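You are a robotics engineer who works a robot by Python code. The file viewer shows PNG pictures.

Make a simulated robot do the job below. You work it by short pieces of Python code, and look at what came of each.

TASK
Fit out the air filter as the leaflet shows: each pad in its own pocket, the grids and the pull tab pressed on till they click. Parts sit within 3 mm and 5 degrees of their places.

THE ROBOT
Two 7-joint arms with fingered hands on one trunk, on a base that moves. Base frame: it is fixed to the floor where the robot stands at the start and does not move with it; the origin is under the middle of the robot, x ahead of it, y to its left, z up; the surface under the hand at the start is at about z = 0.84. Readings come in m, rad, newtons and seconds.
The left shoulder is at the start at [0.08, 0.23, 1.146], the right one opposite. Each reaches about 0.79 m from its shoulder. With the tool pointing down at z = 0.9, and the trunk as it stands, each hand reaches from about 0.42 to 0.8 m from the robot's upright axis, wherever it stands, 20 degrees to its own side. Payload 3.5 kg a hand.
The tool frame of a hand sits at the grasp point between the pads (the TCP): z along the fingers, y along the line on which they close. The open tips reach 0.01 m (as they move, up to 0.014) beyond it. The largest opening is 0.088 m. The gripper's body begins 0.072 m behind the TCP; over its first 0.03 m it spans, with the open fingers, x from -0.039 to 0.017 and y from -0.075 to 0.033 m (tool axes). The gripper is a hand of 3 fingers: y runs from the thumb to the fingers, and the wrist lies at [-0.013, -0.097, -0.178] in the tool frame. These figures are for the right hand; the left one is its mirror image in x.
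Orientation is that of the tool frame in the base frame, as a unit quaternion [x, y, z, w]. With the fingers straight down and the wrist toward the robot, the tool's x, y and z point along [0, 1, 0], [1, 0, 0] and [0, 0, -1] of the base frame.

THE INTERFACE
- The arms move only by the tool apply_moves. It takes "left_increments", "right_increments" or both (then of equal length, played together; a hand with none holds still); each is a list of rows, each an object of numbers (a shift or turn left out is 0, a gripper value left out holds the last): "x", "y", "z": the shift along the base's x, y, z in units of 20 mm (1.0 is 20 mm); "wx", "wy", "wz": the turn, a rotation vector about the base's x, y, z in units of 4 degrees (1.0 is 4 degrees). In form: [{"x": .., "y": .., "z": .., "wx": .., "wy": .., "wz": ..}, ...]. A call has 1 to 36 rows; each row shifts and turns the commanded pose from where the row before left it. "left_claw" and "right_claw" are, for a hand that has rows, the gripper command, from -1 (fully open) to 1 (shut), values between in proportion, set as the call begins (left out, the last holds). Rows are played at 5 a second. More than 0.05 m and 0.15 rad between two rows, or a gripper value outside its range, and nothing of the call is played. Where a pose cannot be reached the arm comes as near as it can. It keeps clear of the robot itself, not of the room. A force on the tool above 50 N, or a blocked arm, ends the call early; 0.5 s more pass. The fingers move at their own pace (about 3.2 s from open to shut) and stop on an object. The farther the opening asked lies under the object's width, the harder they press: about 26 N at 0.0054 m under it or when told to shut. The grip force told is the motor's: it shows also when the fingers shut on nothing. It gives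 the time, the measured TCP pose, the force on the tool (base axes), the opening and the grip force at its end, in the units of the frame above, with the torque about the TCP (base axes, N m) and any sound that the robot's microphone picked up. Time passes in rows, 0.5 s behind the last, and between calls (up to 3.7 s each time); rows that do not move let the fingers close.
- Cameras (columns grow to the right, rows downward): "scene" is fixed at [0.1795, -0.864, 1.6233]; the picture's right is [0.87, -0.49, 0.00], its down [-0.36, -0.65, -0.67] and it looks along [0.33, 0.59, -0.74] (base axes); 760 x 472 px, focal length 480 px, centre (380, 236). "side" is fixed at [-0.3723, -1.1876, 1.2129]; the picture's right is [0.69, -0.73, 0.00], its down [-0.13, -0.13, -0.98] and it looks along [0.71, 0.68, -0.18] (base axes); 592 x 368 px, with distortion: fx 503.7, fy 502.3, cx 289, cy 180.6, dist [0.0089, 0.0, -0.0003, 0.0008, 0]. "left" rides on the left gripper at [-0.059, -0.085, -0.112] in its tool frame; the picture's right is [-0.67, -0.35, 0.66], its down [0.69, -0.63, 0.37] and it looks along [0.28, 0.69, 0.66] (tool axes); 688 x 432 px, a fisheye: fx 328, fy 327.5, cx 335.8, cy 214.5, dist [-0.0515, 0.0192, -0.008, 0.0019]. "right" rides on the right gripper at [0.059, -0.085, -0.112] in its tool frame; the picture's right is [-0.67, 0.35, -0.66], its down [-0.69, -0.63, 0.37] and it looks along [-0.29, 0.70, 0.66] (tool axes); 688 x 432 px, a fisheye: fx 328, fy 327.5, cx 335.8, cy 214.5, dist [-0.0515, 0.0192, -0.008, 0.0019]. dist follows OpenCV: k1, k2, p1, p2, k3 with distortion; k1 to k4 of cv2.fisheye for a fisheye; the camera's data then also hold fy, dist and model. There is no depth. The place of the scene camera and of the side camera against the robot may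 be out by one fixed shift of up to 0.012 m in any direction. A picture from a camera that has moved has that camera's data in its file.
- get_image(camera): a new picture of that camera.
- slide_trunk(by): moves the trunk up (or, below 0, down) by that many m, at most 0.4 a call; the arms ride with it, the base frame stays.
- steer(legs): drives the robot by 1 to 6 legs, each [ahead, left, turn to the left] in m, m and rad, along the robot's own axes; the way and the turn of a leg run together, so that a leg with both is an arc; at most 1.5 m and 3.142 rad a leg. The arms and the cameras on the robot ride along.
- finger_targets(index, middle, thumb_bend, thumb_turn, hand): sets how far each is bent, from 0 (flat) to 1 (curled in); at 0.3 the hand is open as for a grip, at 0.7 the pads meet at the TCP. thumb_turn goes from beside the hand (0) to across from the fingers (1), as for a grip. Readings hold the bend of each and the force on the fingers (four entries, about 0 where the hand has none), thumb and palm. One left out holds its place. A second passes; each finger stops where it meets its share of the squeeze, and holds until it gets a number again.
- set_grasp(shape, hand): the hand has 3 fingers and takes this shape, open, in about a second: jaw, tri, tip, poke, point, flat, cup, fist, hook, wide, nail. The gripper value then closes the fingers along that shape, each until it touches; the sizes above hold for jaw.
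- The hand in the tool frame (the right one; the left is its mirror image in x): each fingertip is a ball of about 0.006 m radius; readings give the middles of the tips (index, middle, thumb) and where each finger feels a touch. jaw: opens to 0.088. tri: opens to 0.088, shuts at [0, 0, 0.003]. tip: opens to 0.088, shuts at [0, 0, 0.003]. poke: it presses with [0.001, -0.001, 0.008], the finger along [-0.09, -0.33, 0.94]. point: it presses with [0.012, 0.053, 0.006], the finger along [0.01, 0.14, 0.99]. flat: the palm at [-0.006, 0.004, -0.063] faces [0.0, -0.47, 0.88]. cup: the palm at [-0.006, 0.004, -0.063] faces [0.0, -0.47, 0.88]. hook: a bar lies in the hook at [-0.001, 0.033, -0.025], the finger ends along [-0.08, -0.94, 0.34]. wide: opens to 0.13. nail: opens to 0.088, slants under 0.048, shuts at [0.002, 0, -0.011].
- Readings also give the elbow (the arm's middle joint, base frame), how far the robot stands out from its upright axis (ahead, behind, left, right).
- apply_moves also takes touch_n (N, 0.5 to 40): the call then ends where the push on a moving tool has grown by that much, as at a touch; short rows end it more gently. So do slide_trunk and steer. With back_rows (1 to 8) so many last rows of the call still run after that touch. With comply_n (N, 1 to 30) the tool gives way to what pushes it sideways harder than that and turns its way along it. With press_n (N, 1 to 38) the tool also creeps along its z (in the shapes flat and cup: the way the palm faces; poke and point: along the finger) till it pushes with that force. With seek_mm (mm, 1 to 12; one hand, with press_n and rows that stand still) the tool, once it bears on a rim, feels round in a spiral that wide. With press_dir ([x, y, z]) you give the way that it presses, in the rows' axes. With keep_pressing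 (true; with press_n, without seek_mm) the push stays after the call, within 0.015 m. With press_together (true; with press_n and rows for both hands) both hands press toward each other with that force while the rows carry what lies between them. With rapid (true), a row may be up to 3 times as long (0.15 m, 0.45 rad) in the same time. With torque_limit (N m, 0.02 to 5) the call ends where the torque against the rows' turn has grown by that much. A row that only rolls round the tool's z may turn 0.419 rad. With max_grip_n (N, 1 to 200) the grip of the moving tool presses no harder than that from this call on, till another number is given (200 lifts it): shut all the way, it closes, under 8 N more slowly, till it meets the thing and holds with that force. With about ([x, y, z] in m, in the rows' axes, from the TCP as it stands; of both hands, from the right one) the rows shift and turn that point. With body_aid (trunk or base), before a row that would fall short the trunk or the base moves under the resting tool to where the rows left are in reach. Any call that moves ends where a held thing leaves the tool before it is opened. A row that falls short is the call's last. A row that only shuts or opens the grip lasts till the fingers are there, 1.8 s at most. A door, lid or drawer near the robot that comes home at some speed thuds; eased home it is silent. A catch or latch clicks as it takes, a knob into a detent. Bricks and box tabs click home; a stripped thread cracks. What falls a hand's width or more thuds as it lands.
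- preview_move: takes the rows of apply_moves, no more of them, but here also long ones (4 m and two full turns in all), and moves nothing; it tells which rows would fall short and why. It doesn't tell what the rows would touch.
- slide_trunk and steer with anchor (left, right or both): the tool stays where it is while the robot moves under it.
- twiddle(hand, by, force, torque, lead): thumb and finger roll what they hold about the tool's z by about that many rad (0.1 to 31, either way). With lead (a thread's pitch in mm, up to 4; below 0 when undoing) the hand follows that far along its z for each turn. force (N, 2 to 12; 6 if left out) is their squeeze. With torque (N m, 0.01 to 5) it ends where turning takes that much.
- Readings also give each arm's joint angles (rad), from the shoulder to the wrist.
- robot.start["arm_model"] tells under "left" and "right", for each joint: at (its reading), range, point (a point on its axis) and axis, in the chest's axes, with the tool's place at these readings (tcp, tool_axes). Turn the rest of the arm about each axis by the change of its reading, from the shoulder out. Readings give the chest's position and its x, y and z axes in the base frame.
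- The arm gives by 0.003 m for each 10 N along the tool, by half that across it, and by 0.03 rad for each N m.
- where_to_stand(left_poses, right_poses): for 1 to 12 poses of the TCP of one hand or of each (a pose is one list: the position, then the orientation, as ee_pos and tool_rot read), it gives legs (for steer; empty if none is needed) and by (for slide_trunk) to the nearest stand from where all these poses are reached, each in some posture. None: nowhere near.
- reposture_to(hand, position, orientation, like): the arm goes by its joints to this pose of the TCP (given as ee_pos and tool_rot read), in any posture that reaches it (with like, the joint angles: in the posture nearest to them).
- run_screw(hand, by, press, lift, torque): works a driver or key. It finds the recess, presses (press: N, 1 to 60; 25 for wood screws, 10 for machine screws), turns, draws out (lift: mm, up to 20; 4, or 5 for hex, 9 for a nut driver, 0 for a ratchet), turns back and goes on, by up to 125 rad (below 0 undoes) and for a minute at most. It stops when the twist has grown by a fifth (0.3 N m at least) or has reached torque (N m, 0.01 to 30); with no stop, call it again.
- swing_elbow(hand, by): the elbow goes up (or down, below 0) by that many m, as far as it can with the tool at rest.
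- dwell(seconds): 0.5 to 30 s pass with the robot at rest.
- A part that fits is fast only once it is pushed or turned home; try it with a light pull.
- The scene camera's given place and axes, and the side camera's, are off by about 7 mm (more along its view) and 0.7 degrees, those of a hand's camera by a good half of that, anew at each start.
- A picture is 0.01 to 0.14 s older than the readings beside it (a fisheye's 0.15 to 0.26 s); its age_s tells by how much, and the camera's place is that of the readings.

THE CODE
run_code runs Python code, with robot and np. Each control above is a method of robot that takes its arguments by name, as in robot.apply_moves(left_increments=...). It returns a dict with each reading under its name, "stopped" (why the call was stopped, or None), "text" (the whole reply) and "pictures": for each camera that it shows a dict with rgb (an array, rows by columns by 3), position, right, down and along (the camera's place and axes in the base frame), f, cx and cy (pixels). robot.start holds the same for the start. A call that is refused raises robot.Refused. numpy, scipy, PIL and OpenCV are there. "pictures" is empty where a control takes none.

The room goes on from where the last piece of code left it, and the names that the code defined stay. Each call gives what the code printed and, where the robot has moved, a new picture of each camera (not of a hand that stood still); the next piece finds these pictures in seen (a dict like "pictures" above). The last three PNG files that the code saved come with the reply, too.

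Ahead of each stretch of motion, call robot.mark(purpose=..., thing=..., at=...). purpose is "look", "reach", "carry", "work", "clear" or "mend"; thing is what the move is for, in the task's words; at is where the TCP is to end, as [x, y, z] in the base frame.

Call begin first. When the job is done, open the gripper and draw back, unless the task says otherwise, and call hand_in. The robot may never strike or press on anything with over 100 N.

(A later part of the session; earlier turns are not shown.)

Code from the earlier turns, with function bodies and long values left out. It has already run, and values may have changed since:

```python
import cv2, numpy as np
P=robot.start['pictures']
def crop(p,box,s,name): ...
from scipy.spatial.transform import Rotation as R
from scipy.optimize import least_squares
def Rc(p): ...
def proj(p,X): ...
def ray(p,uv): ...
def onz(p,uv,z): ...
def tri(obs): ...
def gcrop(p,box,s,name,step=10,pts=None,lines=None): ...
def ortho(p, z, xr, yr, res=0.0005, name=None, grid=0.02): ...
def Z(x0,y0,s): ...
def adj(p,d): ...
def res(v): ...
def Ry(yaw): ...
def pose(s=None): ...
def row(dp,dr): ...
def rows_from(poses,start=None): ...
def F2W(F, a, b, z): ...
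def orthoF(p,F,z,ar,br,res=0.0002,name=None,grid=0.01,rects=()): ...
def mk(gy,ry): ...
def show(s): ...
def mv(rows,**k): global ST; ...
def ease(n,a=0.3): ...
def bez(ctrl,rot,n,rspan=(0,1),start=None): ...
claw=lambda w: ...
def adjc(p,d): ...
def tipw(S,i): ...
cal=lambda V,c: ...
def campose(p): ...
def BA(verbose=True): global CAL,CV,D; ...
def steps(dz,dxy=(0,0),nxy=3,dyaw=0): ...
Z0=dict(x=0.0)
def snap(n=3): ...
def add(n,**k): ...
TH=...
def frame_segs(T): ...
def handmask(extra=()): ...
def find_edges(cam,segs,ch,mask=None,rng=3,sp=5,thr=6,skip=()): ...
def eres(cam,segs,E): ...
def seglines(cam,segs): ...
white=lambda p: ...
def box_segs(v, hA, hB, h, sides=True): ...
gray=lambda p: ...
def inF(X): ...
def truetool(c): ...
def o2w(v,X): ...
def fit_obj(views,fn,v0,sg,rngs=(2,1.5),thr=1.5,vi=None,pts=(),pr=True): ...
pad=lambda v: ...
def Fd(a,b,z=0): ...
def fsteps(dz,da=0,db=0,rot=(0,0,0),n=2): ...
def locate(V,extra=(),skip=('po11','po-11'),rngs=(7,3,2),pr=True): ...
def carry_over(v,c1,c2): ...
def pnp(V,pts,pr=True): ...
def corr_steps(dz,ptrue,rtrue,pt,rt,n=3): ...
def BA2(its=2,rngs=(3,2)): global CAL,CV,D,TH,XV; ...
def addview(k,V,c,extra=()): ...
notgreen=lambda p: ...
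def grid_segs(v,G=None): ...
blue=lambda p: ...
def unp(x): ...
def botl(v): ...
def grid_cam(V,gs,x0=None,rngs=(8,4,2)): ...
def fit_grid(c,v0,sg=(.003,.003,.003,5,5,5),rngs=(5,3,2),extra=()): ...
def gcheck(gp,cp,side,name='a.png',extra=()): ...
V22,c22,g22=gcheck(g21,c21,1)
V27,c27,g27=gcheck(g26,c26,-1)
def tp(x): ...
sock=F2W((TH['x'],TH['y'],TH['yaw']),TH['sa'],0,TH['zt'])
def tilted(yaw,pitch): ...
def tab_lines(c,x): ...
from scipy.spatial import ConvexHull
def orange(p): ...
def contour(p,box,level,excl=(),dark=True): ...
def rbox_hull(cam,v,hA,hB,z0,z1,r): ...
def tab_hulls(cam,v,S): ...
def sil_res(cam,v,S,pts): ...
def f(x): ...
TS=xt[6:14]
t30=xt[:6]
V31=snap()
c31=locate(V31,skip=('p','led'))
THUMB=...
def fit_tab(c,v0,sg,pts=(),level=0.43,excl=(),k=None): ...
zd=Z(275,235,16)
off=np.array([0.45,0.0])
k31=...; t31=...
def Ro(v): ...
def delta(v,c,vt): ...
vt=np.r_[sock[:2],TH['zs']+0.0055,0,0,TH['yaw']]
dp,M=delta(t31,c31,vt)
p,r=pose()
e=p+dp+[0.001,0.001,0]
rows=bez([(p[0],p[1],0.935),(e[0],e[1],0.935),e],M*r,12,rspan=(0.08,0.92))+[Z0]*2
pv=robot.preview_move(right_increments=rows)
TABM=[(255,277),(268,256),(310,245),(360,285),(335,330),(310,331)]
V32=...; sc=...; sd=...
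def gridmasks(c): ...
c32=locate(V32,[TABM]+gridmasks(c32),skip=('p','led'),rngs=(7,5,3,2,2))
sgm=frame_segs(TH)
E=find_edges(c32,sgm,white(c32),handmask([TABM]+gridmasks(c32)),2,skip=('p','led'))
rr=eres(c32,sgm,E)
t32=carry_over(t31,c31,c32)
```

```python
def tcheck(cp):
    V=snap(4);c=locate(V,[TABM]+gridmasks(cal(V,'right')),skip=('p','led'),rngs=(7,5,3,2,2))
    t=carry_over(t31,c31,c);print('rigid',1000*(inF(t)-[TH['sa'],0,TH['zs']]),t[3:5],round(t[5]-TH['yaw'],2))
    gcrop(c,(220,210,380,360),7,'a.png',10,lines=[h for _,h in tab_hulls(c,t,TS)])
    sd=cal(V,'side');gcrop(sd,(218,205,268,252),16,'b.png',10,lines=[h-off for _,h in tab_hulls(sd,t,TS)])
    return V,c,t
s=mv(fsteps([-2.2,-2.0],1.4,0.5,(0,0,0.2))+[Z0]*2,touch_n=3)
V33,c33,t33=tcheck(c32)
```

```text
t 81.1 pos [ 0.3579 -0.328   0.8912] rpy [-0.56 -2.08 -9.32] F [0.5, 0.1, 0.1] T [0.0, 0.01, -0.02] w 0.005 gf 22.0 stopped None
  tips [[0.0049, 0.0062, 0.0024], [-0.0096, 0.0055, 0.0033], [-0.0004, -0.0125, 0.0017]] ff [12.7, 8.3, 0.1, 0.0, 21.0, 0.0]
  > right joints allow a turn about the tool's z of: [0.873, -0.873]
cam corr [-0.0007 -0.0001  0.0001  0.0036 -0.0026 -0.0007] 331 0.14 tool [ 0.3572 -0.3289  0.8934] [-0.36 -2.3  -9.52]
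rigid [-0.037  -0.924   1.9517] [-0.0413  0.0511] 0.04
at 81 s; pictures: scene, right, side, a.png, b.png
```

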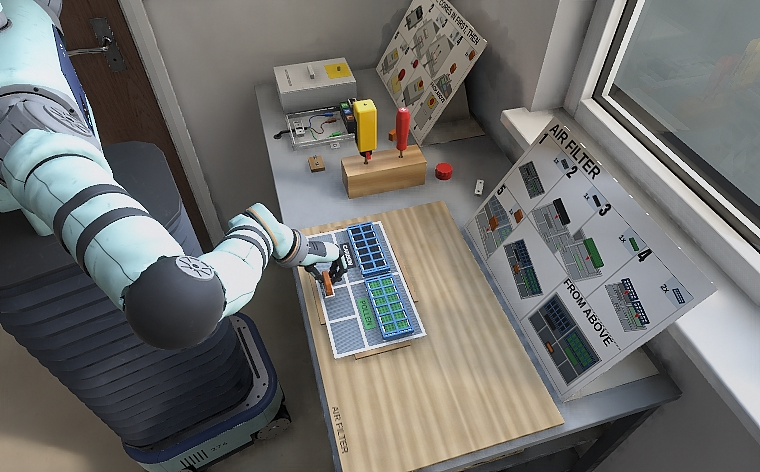

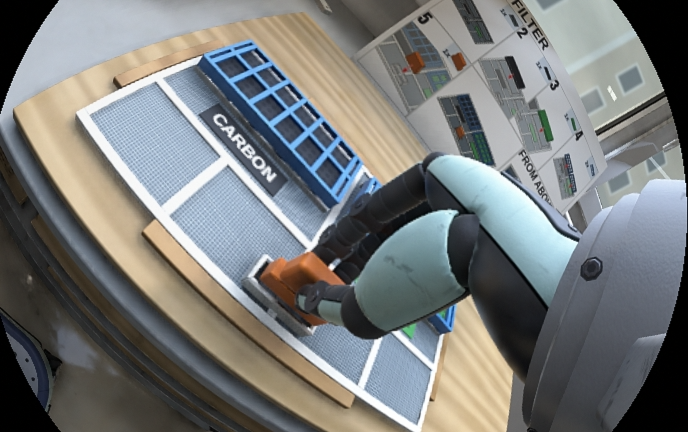

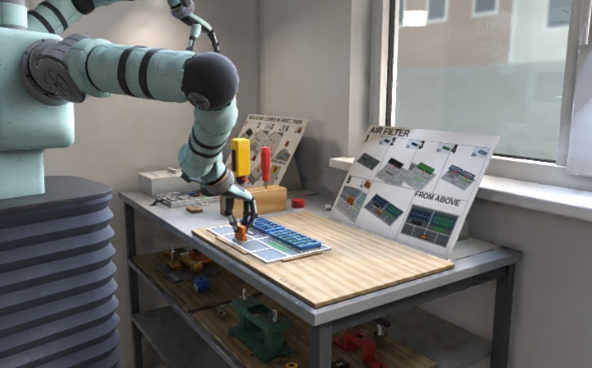

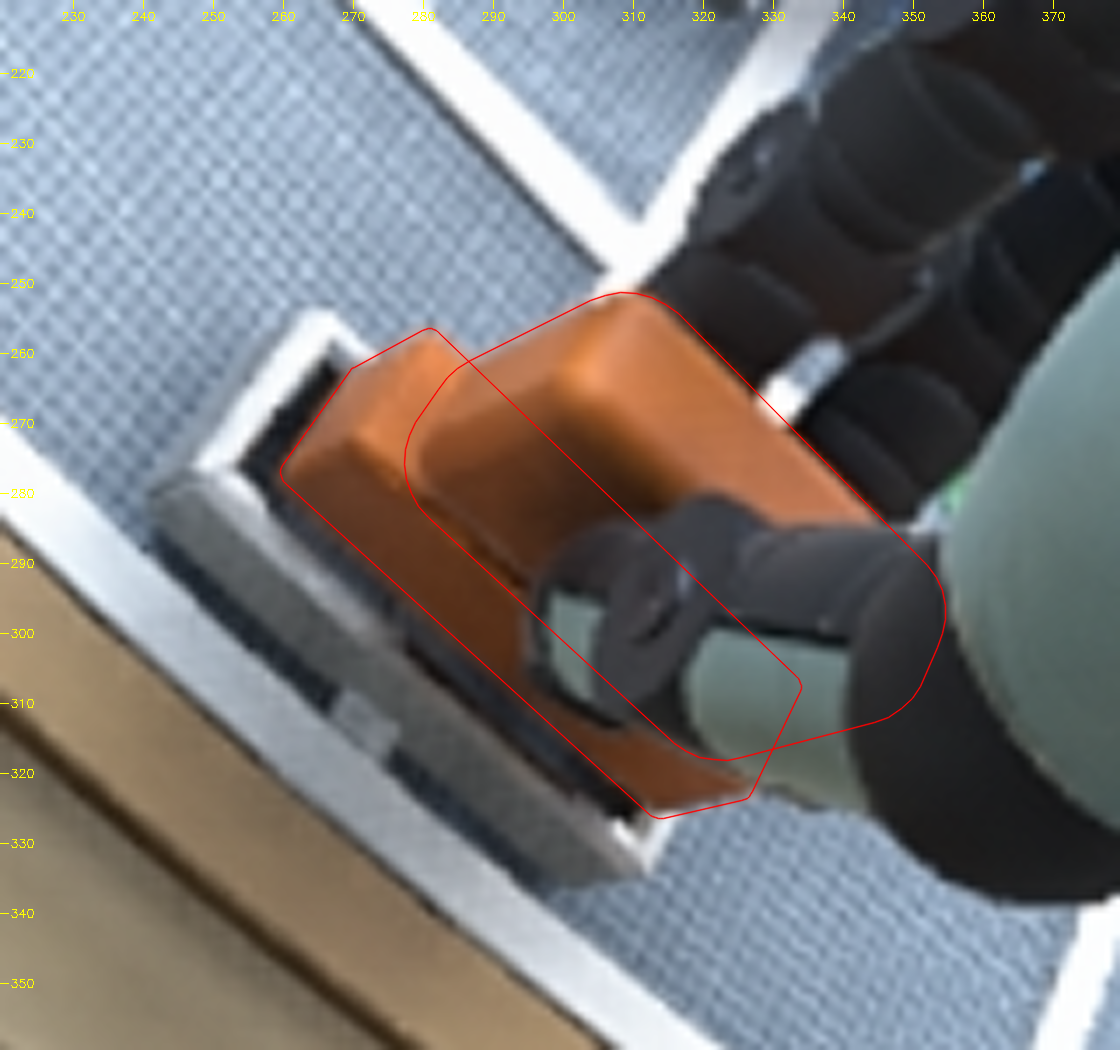

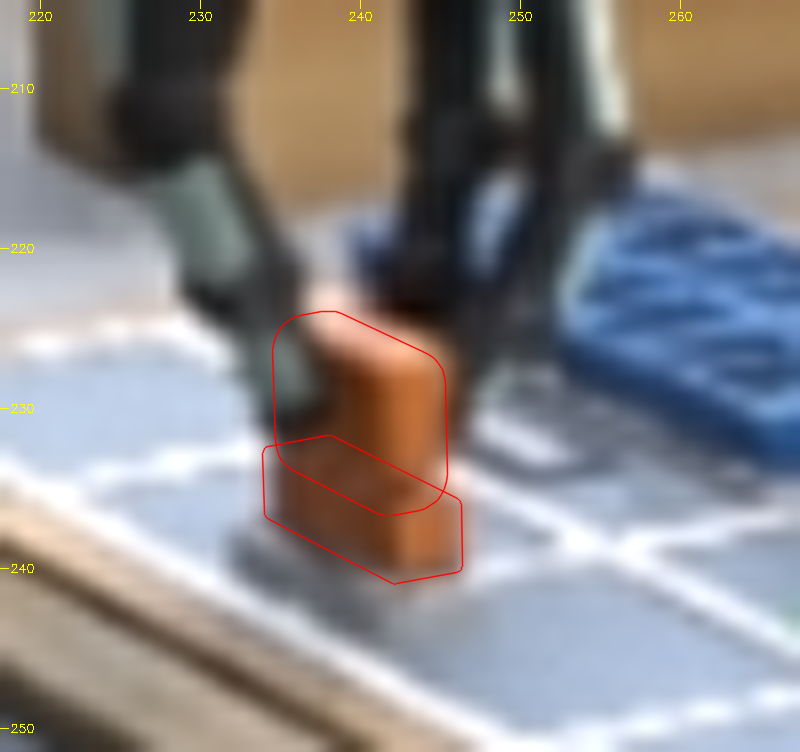

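```python
robot.mark(purpose='work',thing='pull tab',at=[0.358,-0.3272,0.882])
s=mv(fsteps([-0.3]+[-1]*11,-0.1,0.9,(0,0,0),n=1)+[Z0]*2,touch_n=9)
V34,c34,t34=tcheck(c33)
```

```text
t 84.1 pos [ 0.3588 -0.3293  0.8818] rpy [-0.56 -2.08 -9.48] F [-2.4, -0.4, 3.8] T [-0.01, 0.04, -0.06] w 0.0051 gf 22.3 stopped None
  tips [[0.0049, 0.0062, 0.0024], [-0.0096, 0.0055, 0.0033], [-0.0004, -0.0125, 0.0017]] ff [12.9, 7.9, 0.0, 0.0, 22.5, 0.0]
  > right joints allow a turn about the tool's z of: [0.873, -5.411]
  > heard: snap
cam corr [-0.0005  0.0006  0.0005  0.0044 -0.0012 -0.0009] 331 0.16 tool [ 0.3576 -0.3279  0.8835] [-0.37 -2.22 -9.53]
rigid [ 0.0485  0.0963 -7.867 ] [-0.0506  0.1257] 0.02
at 84 s; pictures: scene, right, side, a.png, b.png
```

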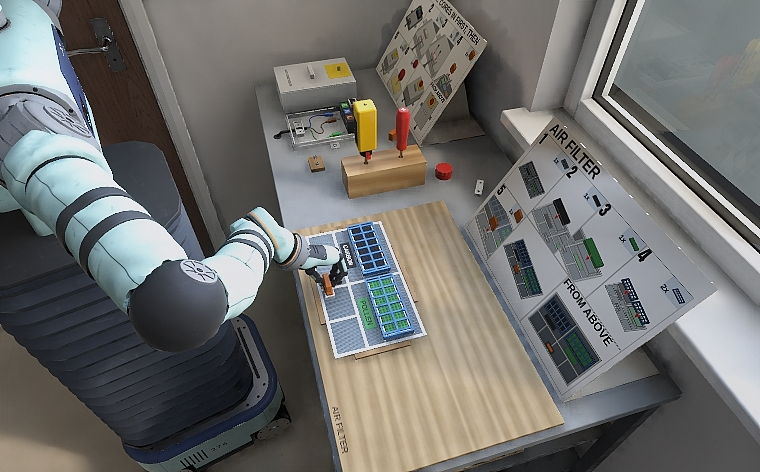

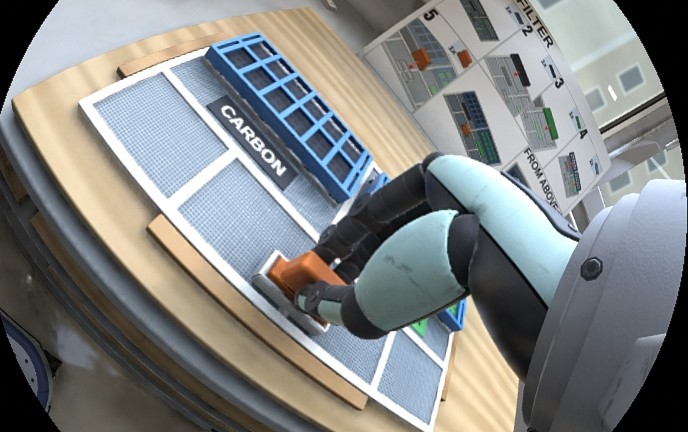

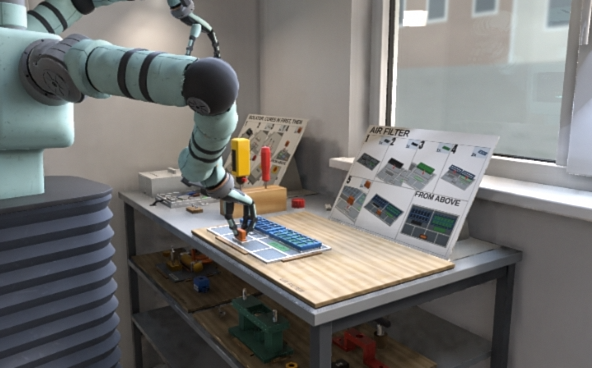

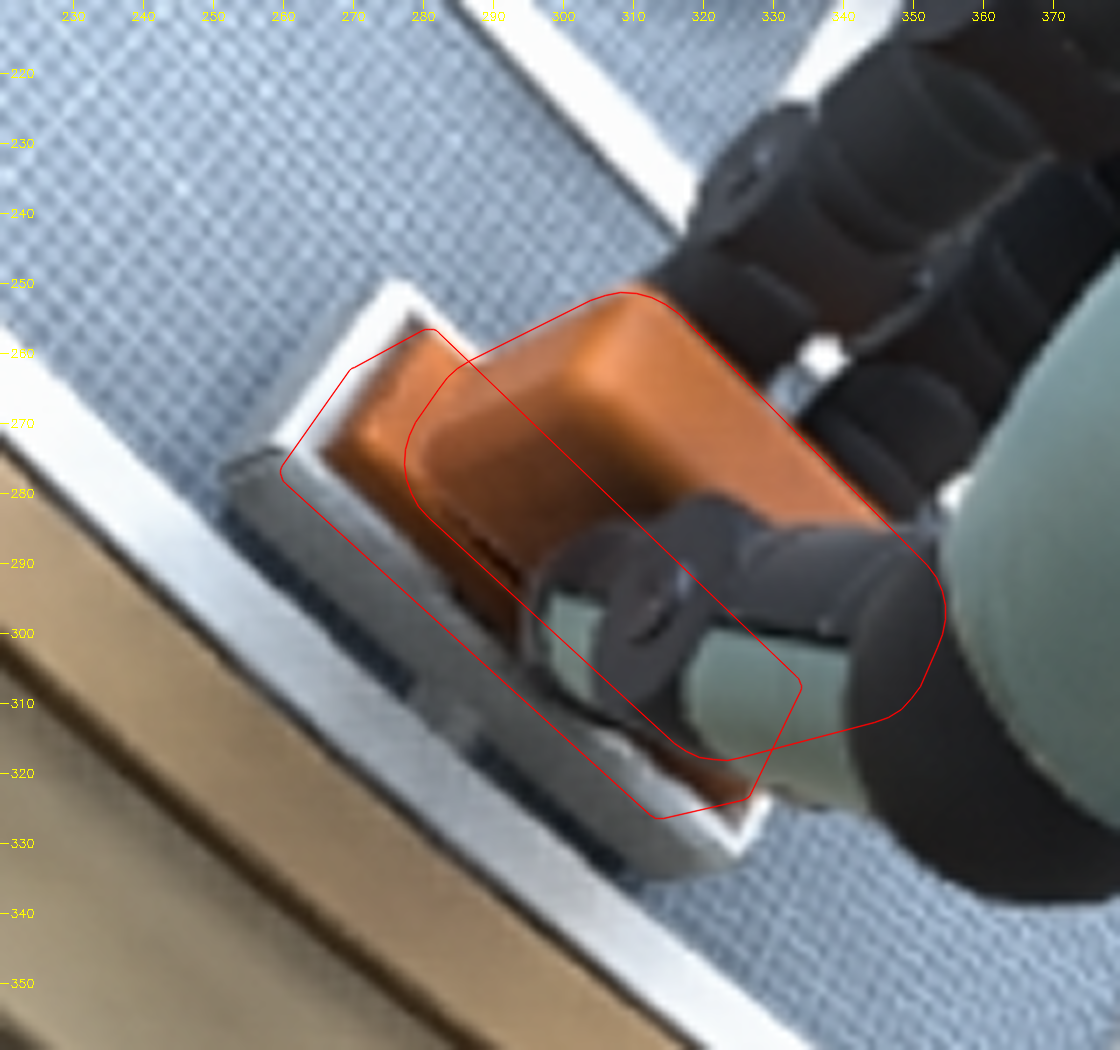

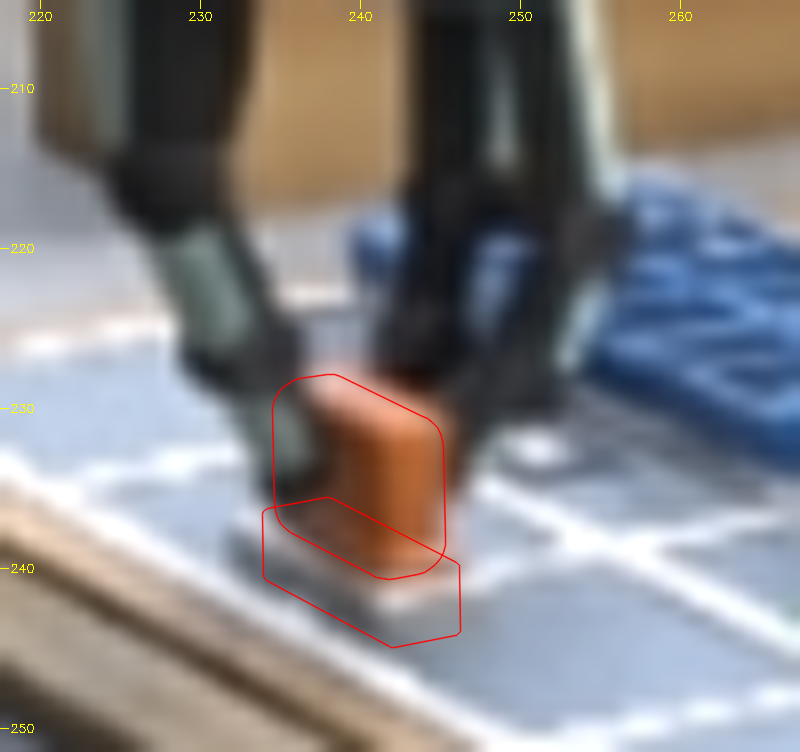

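```python
s=mv(fsteps([-1.2,-1.2,-1])+[Z0]*2,touch_n=9)
V35,c35,t35=tcheck(c34)
s=mv(fsteps([2.5,2.5,1.3,1.0])+[Z0]*2)
V36,c36,t36=tcheck(c35)
d=np.abs(V36['side']['rgb'].astype(float)/V36['side']['rgb'].mean()-V35['side']['rgb']/V35['side']['rgb'].mean())
gcrop(np.clip(d*400,0,255).astype(np.uint8),(190,190,350,280),6,'c.png',0)
```

```text
t 85.3 pos [ 0.3589 -0.3289  0.8809] rpy [-0.71 -2.25 -9.48] F [-1.5, -0.6, 13.2] T [0.01, 0.09, -0.02] w 0.0052 gf 22.3 stopped None
  tips [[0.0049, 0.0062, 0.0024], [-0.0096, 0.0055, 0.0033], [-0.0004, -0.0125, 0.0017]] ff [13.8, 8.9, 0.0, 0.1, 24.2, 0.0]
  > right joints allow a turn about the tool's z of: [0.873, -5.411]
cam corr [ 0.0002  0.0006  0.0004  0.0037 -0.0008 -0.001 ] 331 0.13 tool [ 0.3576 -0.3279  0.8829] [-0.4  -2.32 -9.5 ]
rigid [ 0.0853  0.1086 -8.5241] [-0.0754  0.026 ] 0.05
t 86.6 pos [ 0.3591 -0.3273  0.8845] rpy [-0.63 -2.17 -9.48] F [-1.2, -1.4, -1.2] T [0.01, 0.02, -0.05] w 0.005 gf 21.3 stopped None
  tips [[0.0049, 0.0062, 0.0024], [-0.0096, 0.0055, 0.0033], [-0.0004, -0.0125, 0.0017]] ff [13.4, 8.1, 0.0, 0.0, 21.6, 0.0]
  > right joints allow a turn about the tool's z of: [0.873, -5.411]
cam corr [-0.0009 -0.0006 -0.0001  0.0028 -0.0062 -0.0007] 330 0.16 tool [ 0.3575 -0.328   0.8839] [-0.38 -2.49 -9.44]
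rigid [ 0.1111  0.0068 -7.4565] [-0.0473 -0.1462] 0.12
at 87 s; pictures: scene, side, a.png, b.png, c.png
```

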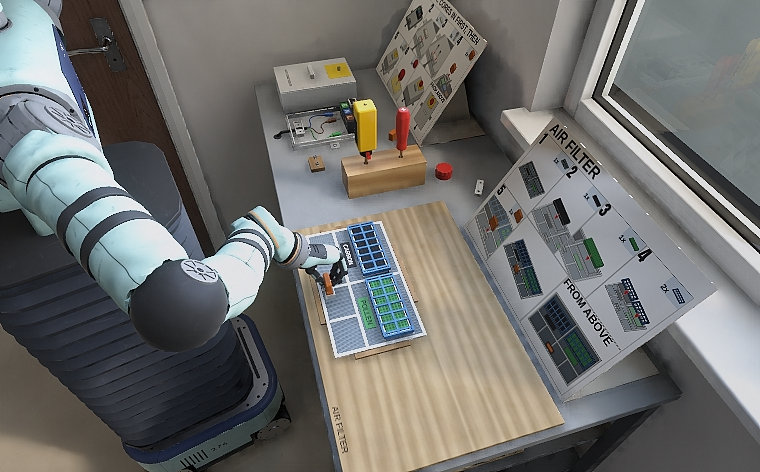

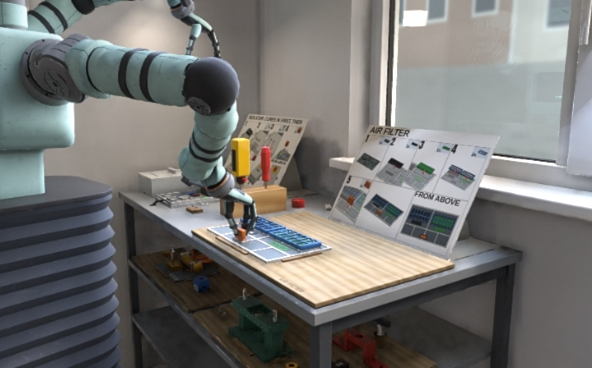

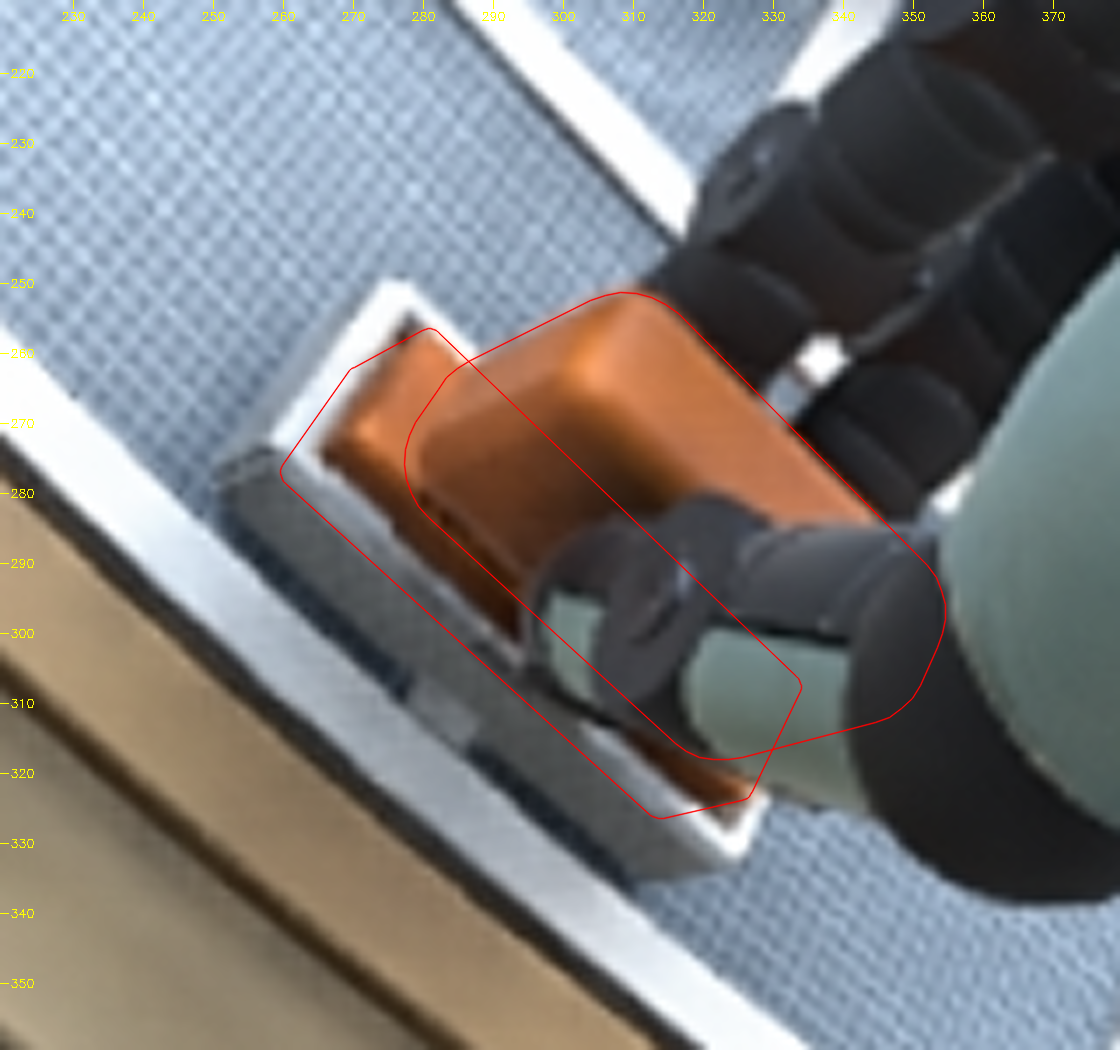

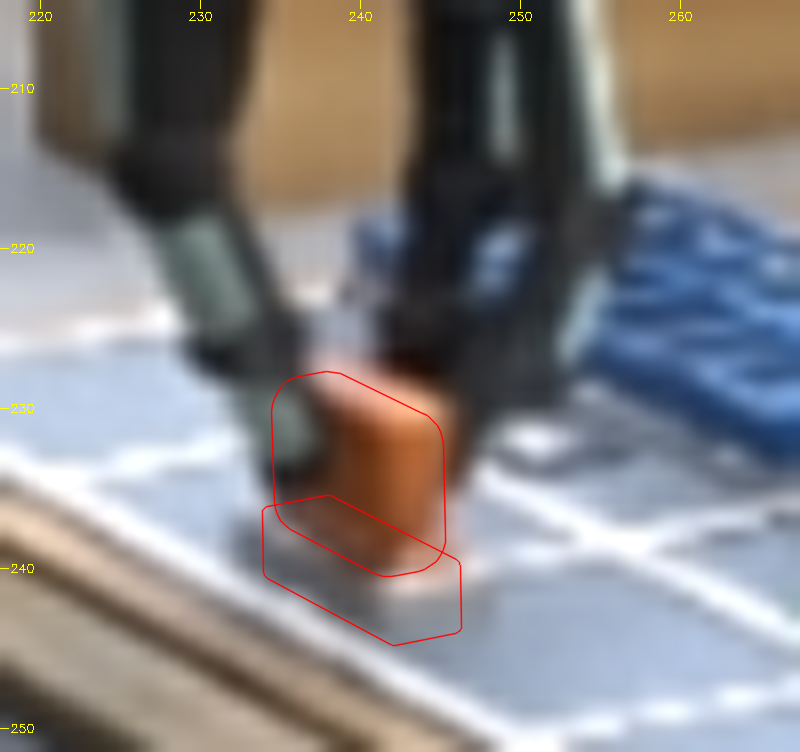

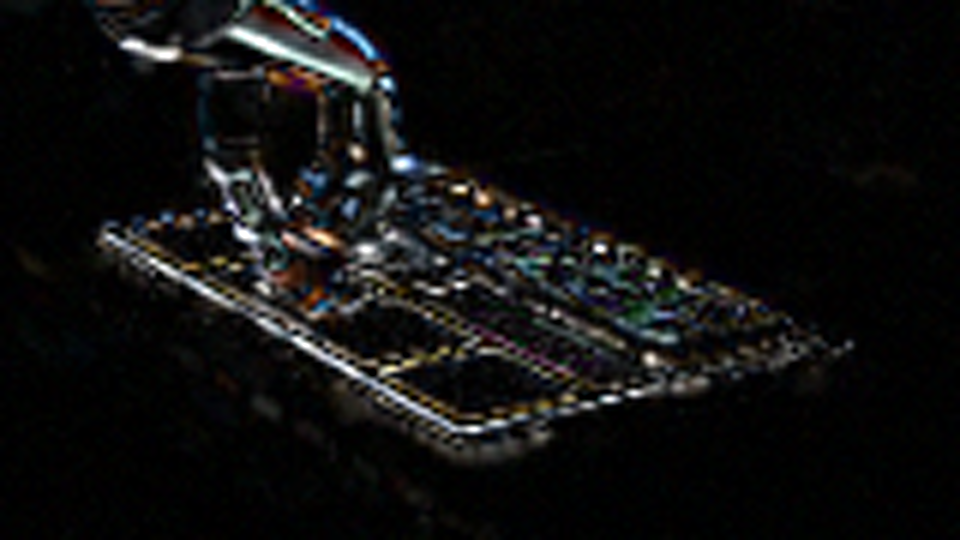

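```python
robot.mark(purpose='clear',thing='pull tab',at=[0.39,-0.43,1.02])
s=mv(steps([-1.5,0,0]),right_claw=claw(0.06))
assert s['right_grip_width']>0.02 and max(s['right_finger forces'])<1
p,r=pose()
rows=bez([(p[0],p[1],1.0),(0.39,-0.43,1.02)],r,8)+[Z0]*2
pv=robot.preview_move(right_increments=rows);print(pv['text'])
if 'short' not in pv['text']:
    s=mv(rows,right_claw=-1)
    V37=snap(5);c=cal(V37,'right')
    tf=np.r_[sock[:2],0.8595,0,0,TH['yaw']]
    tm=[[tuple(u) for u in h.astype(int)] for _,h in tab_hulls(c,tf,TS)]
    c37=locate(V37,gridmasks(c)+tm,skip=('p','led'),rngs=(5,3,2,2))
    for g,sd_ in((g22,1),(g27,-1)):
        gg=fit_grid(c37,g,rngs=(2,1.5));print('grid offset',1000*(inF(gg)-[TH['ac'],sd_*TH['bc'],TH['zl']+0.0102]),gg[3:5],gg[5]-TH['yaw'])
    gcrop(c37,(0,60,340,432),3.3,'a.png',0,lines=[h for _,h in tab_hulls(c37,tf,TS)])
    gcrop(V37['side'],(195,195,345,280),8,'b.png',0)
    a=V37['scene']['rgb'].astype(float);b=P['scene']['rgb'].astype(float)
    k=np.median(a[:,480:]/(b[:,480:]+1))
    gcrop(np.clip(np.abs(a/k-b)*3,0,255).astype(np.uint8),(240,0,760,472),2,'c.png',0)
```

```text
t 87.7 pos [ 0.36   -0.327   0.8834] rpy [-0.63 -2.17 -9.48] F [0.7, -0.6, 0.2] T [0.0, 0.01, 0.0] w 0.029 gf 0.1 stopped None
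  tips [[0.0049, 0.0202, 0.0027], [-0.0101, 0.0195, 0.0033], [0.0005, -0.024, 0.0016]] ff [0.1, 0.0, 0.0, 0.0, 0.0, 0.0]
  > right joints allow a turn about the tool's z of: [0.873, -5.411]
every row is in reach
right fingertips at the last pose, as now bent (base frame): [[0.415, -0.43, 1.017], [0.412, -0.445, 1.017], [0.36, -0.426, 1.016]]
t 90.6 pos [ 0.3887 -0.4311  1.0193] rpy [-0.63 -2.17 -9.48] F [0.3, -1.2, -0.2] T [0.0, -0.01, 0.02] w 0.0875 gf 0.1 stopped None
  tips [[0.0062, 0.0503, 0.0014], [-0.0089, 0.0496, 0.0027], [-0.0004, -0.0501, 0.001]] ff [0.1, 0.1, 0.1, 0.1, 0.0, 0.0]
  > right joints allow a turn about the tool's z of: [1.222, -0.175]
cam corr [ 0.0005 -0.0025  0.0023  0.0046 -0.0012  0.0027] 384 0.1 tool [ 0.3875 -0.432   1.0207] [-0.31 -2.23 -9.35]
grid [  0.4708  -0.2796   0.8721   0.4074   0.122  -11.9667   0.4635] 324 0.06 sd [0.0002 0.0001 0.0003 0.1709 0.1815 0.0925 0.0266] in tool [0.1647 0.0517 0.1498]
grid offset [ 0.7497  0.5252 -0.5798] [0.4074 0.122 ] 0.7714377030462085
grid [  0.4379  -0.4238   0.8727   0.0129   0.0464 -12.7048   0.4324] 329 0.09 sd [0.0001 0.0001 0.0002 0.21   0.1905 0.1075 0.0282] in tool [0.0171 0.0427 0.1497]
grid offset [0.4669 0.0604 0.0172] [0.0129 0.0464] 0.03327290576711128
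at 91 s; pictures: scene, right, side, a.png, b.png, c.png
```

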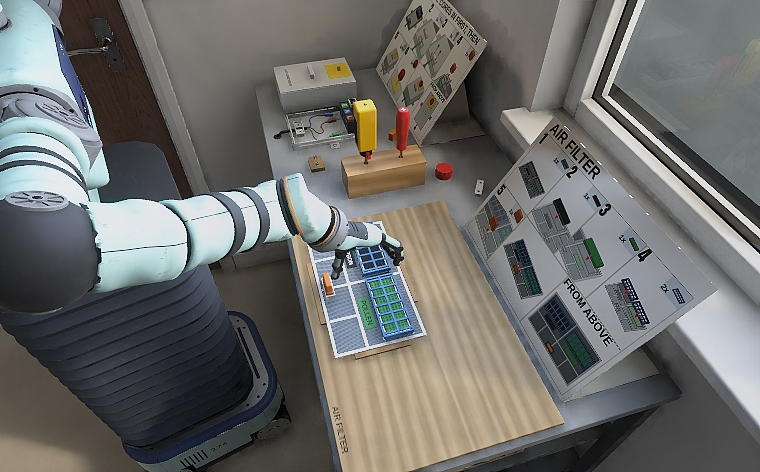

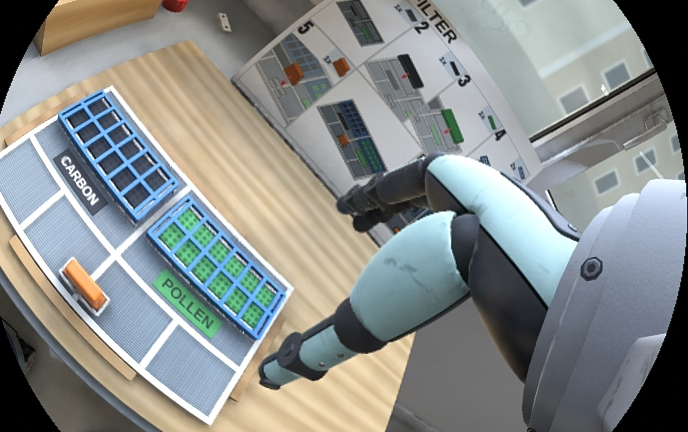

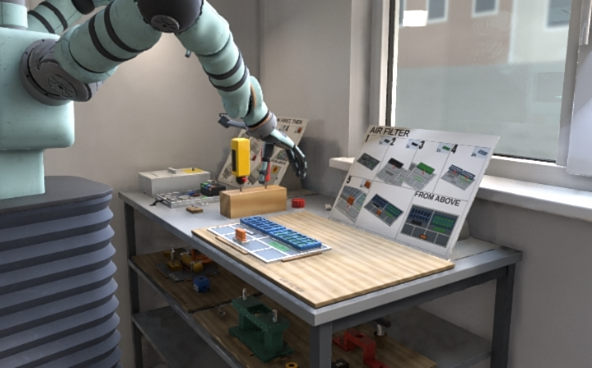

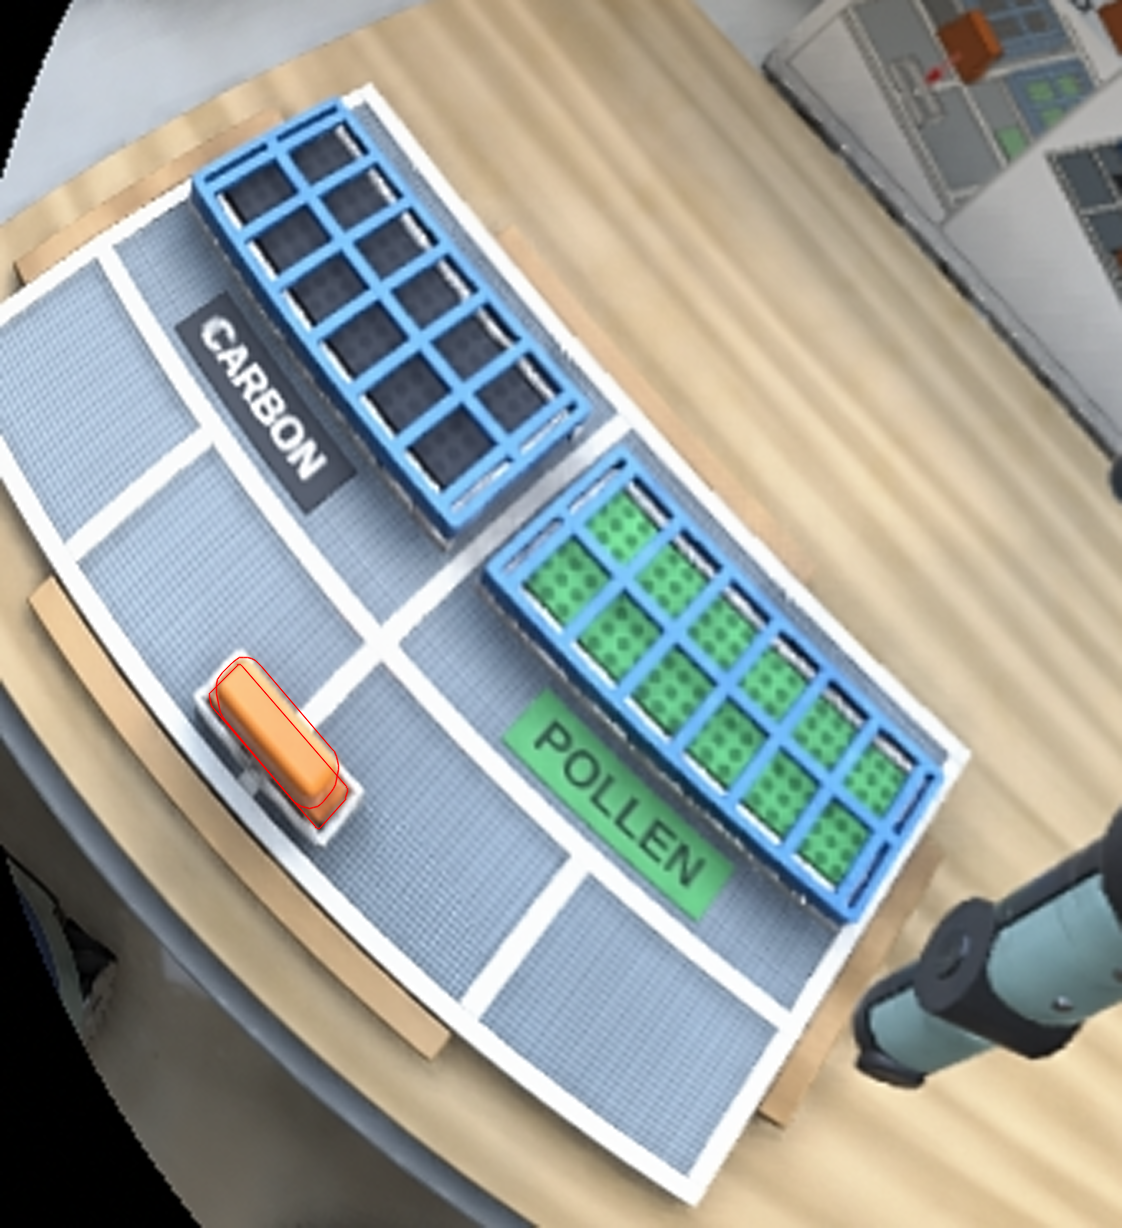

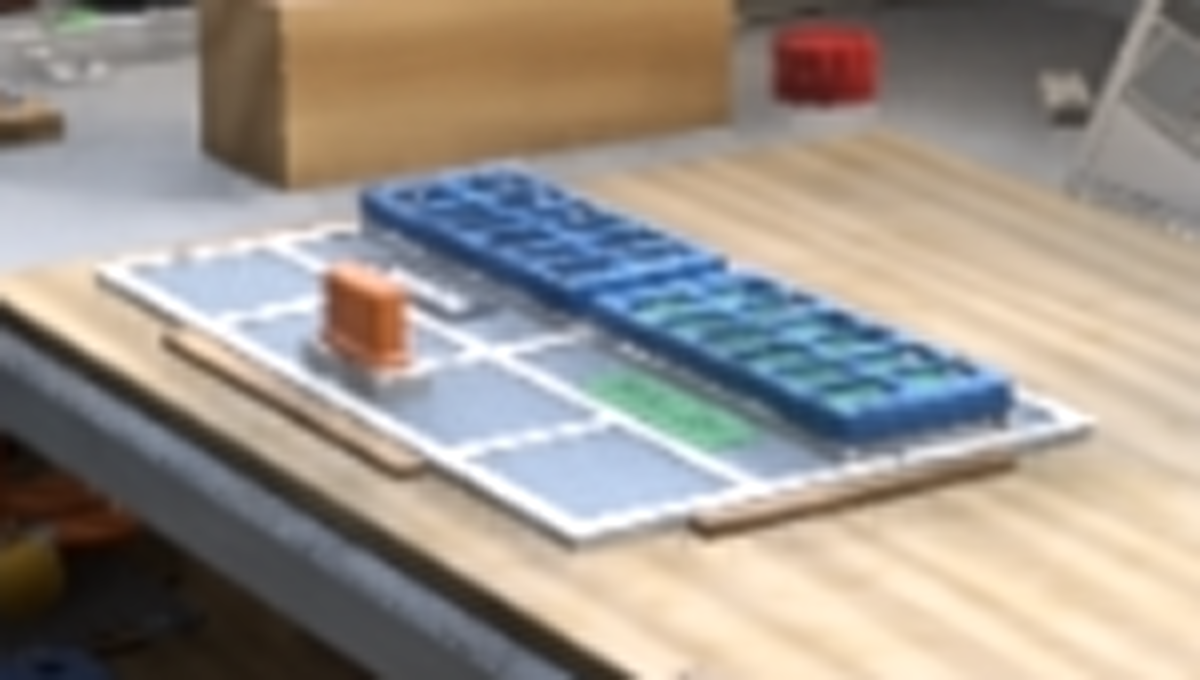

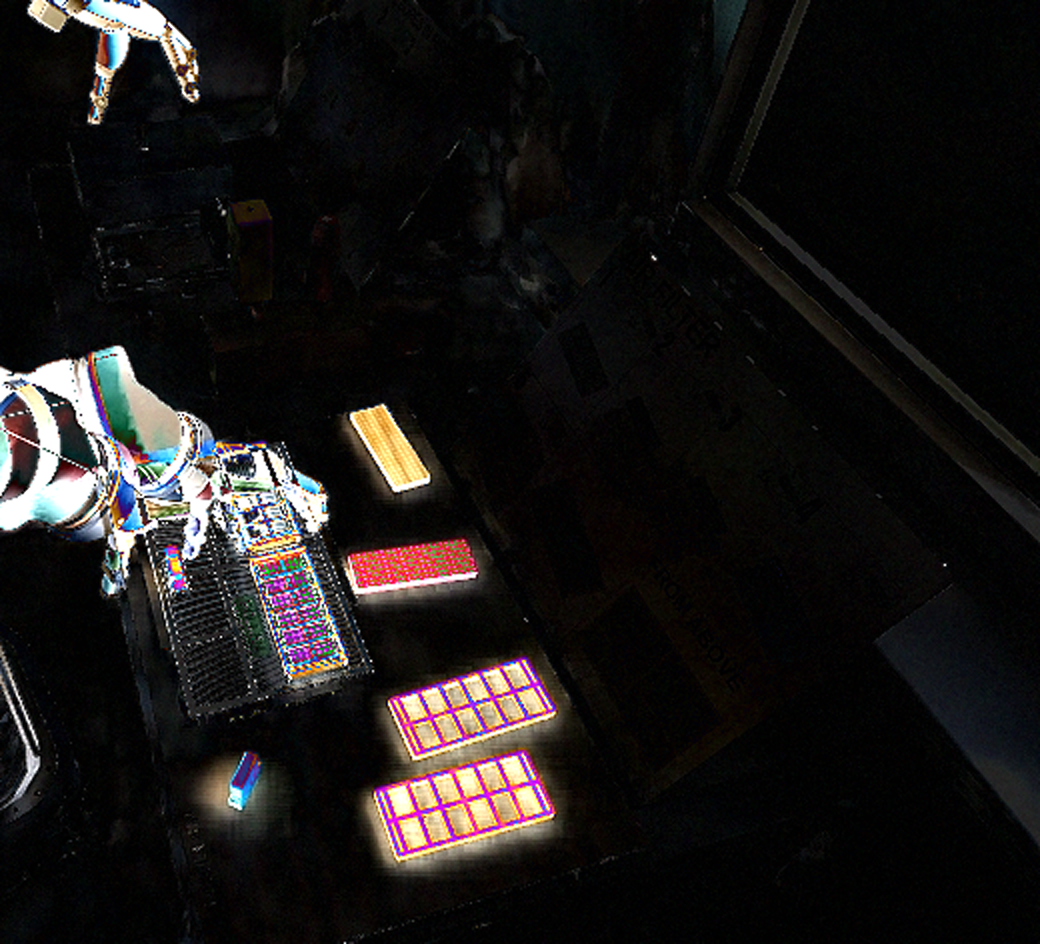

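Request:
hand_in()

```text
Handed in.
```

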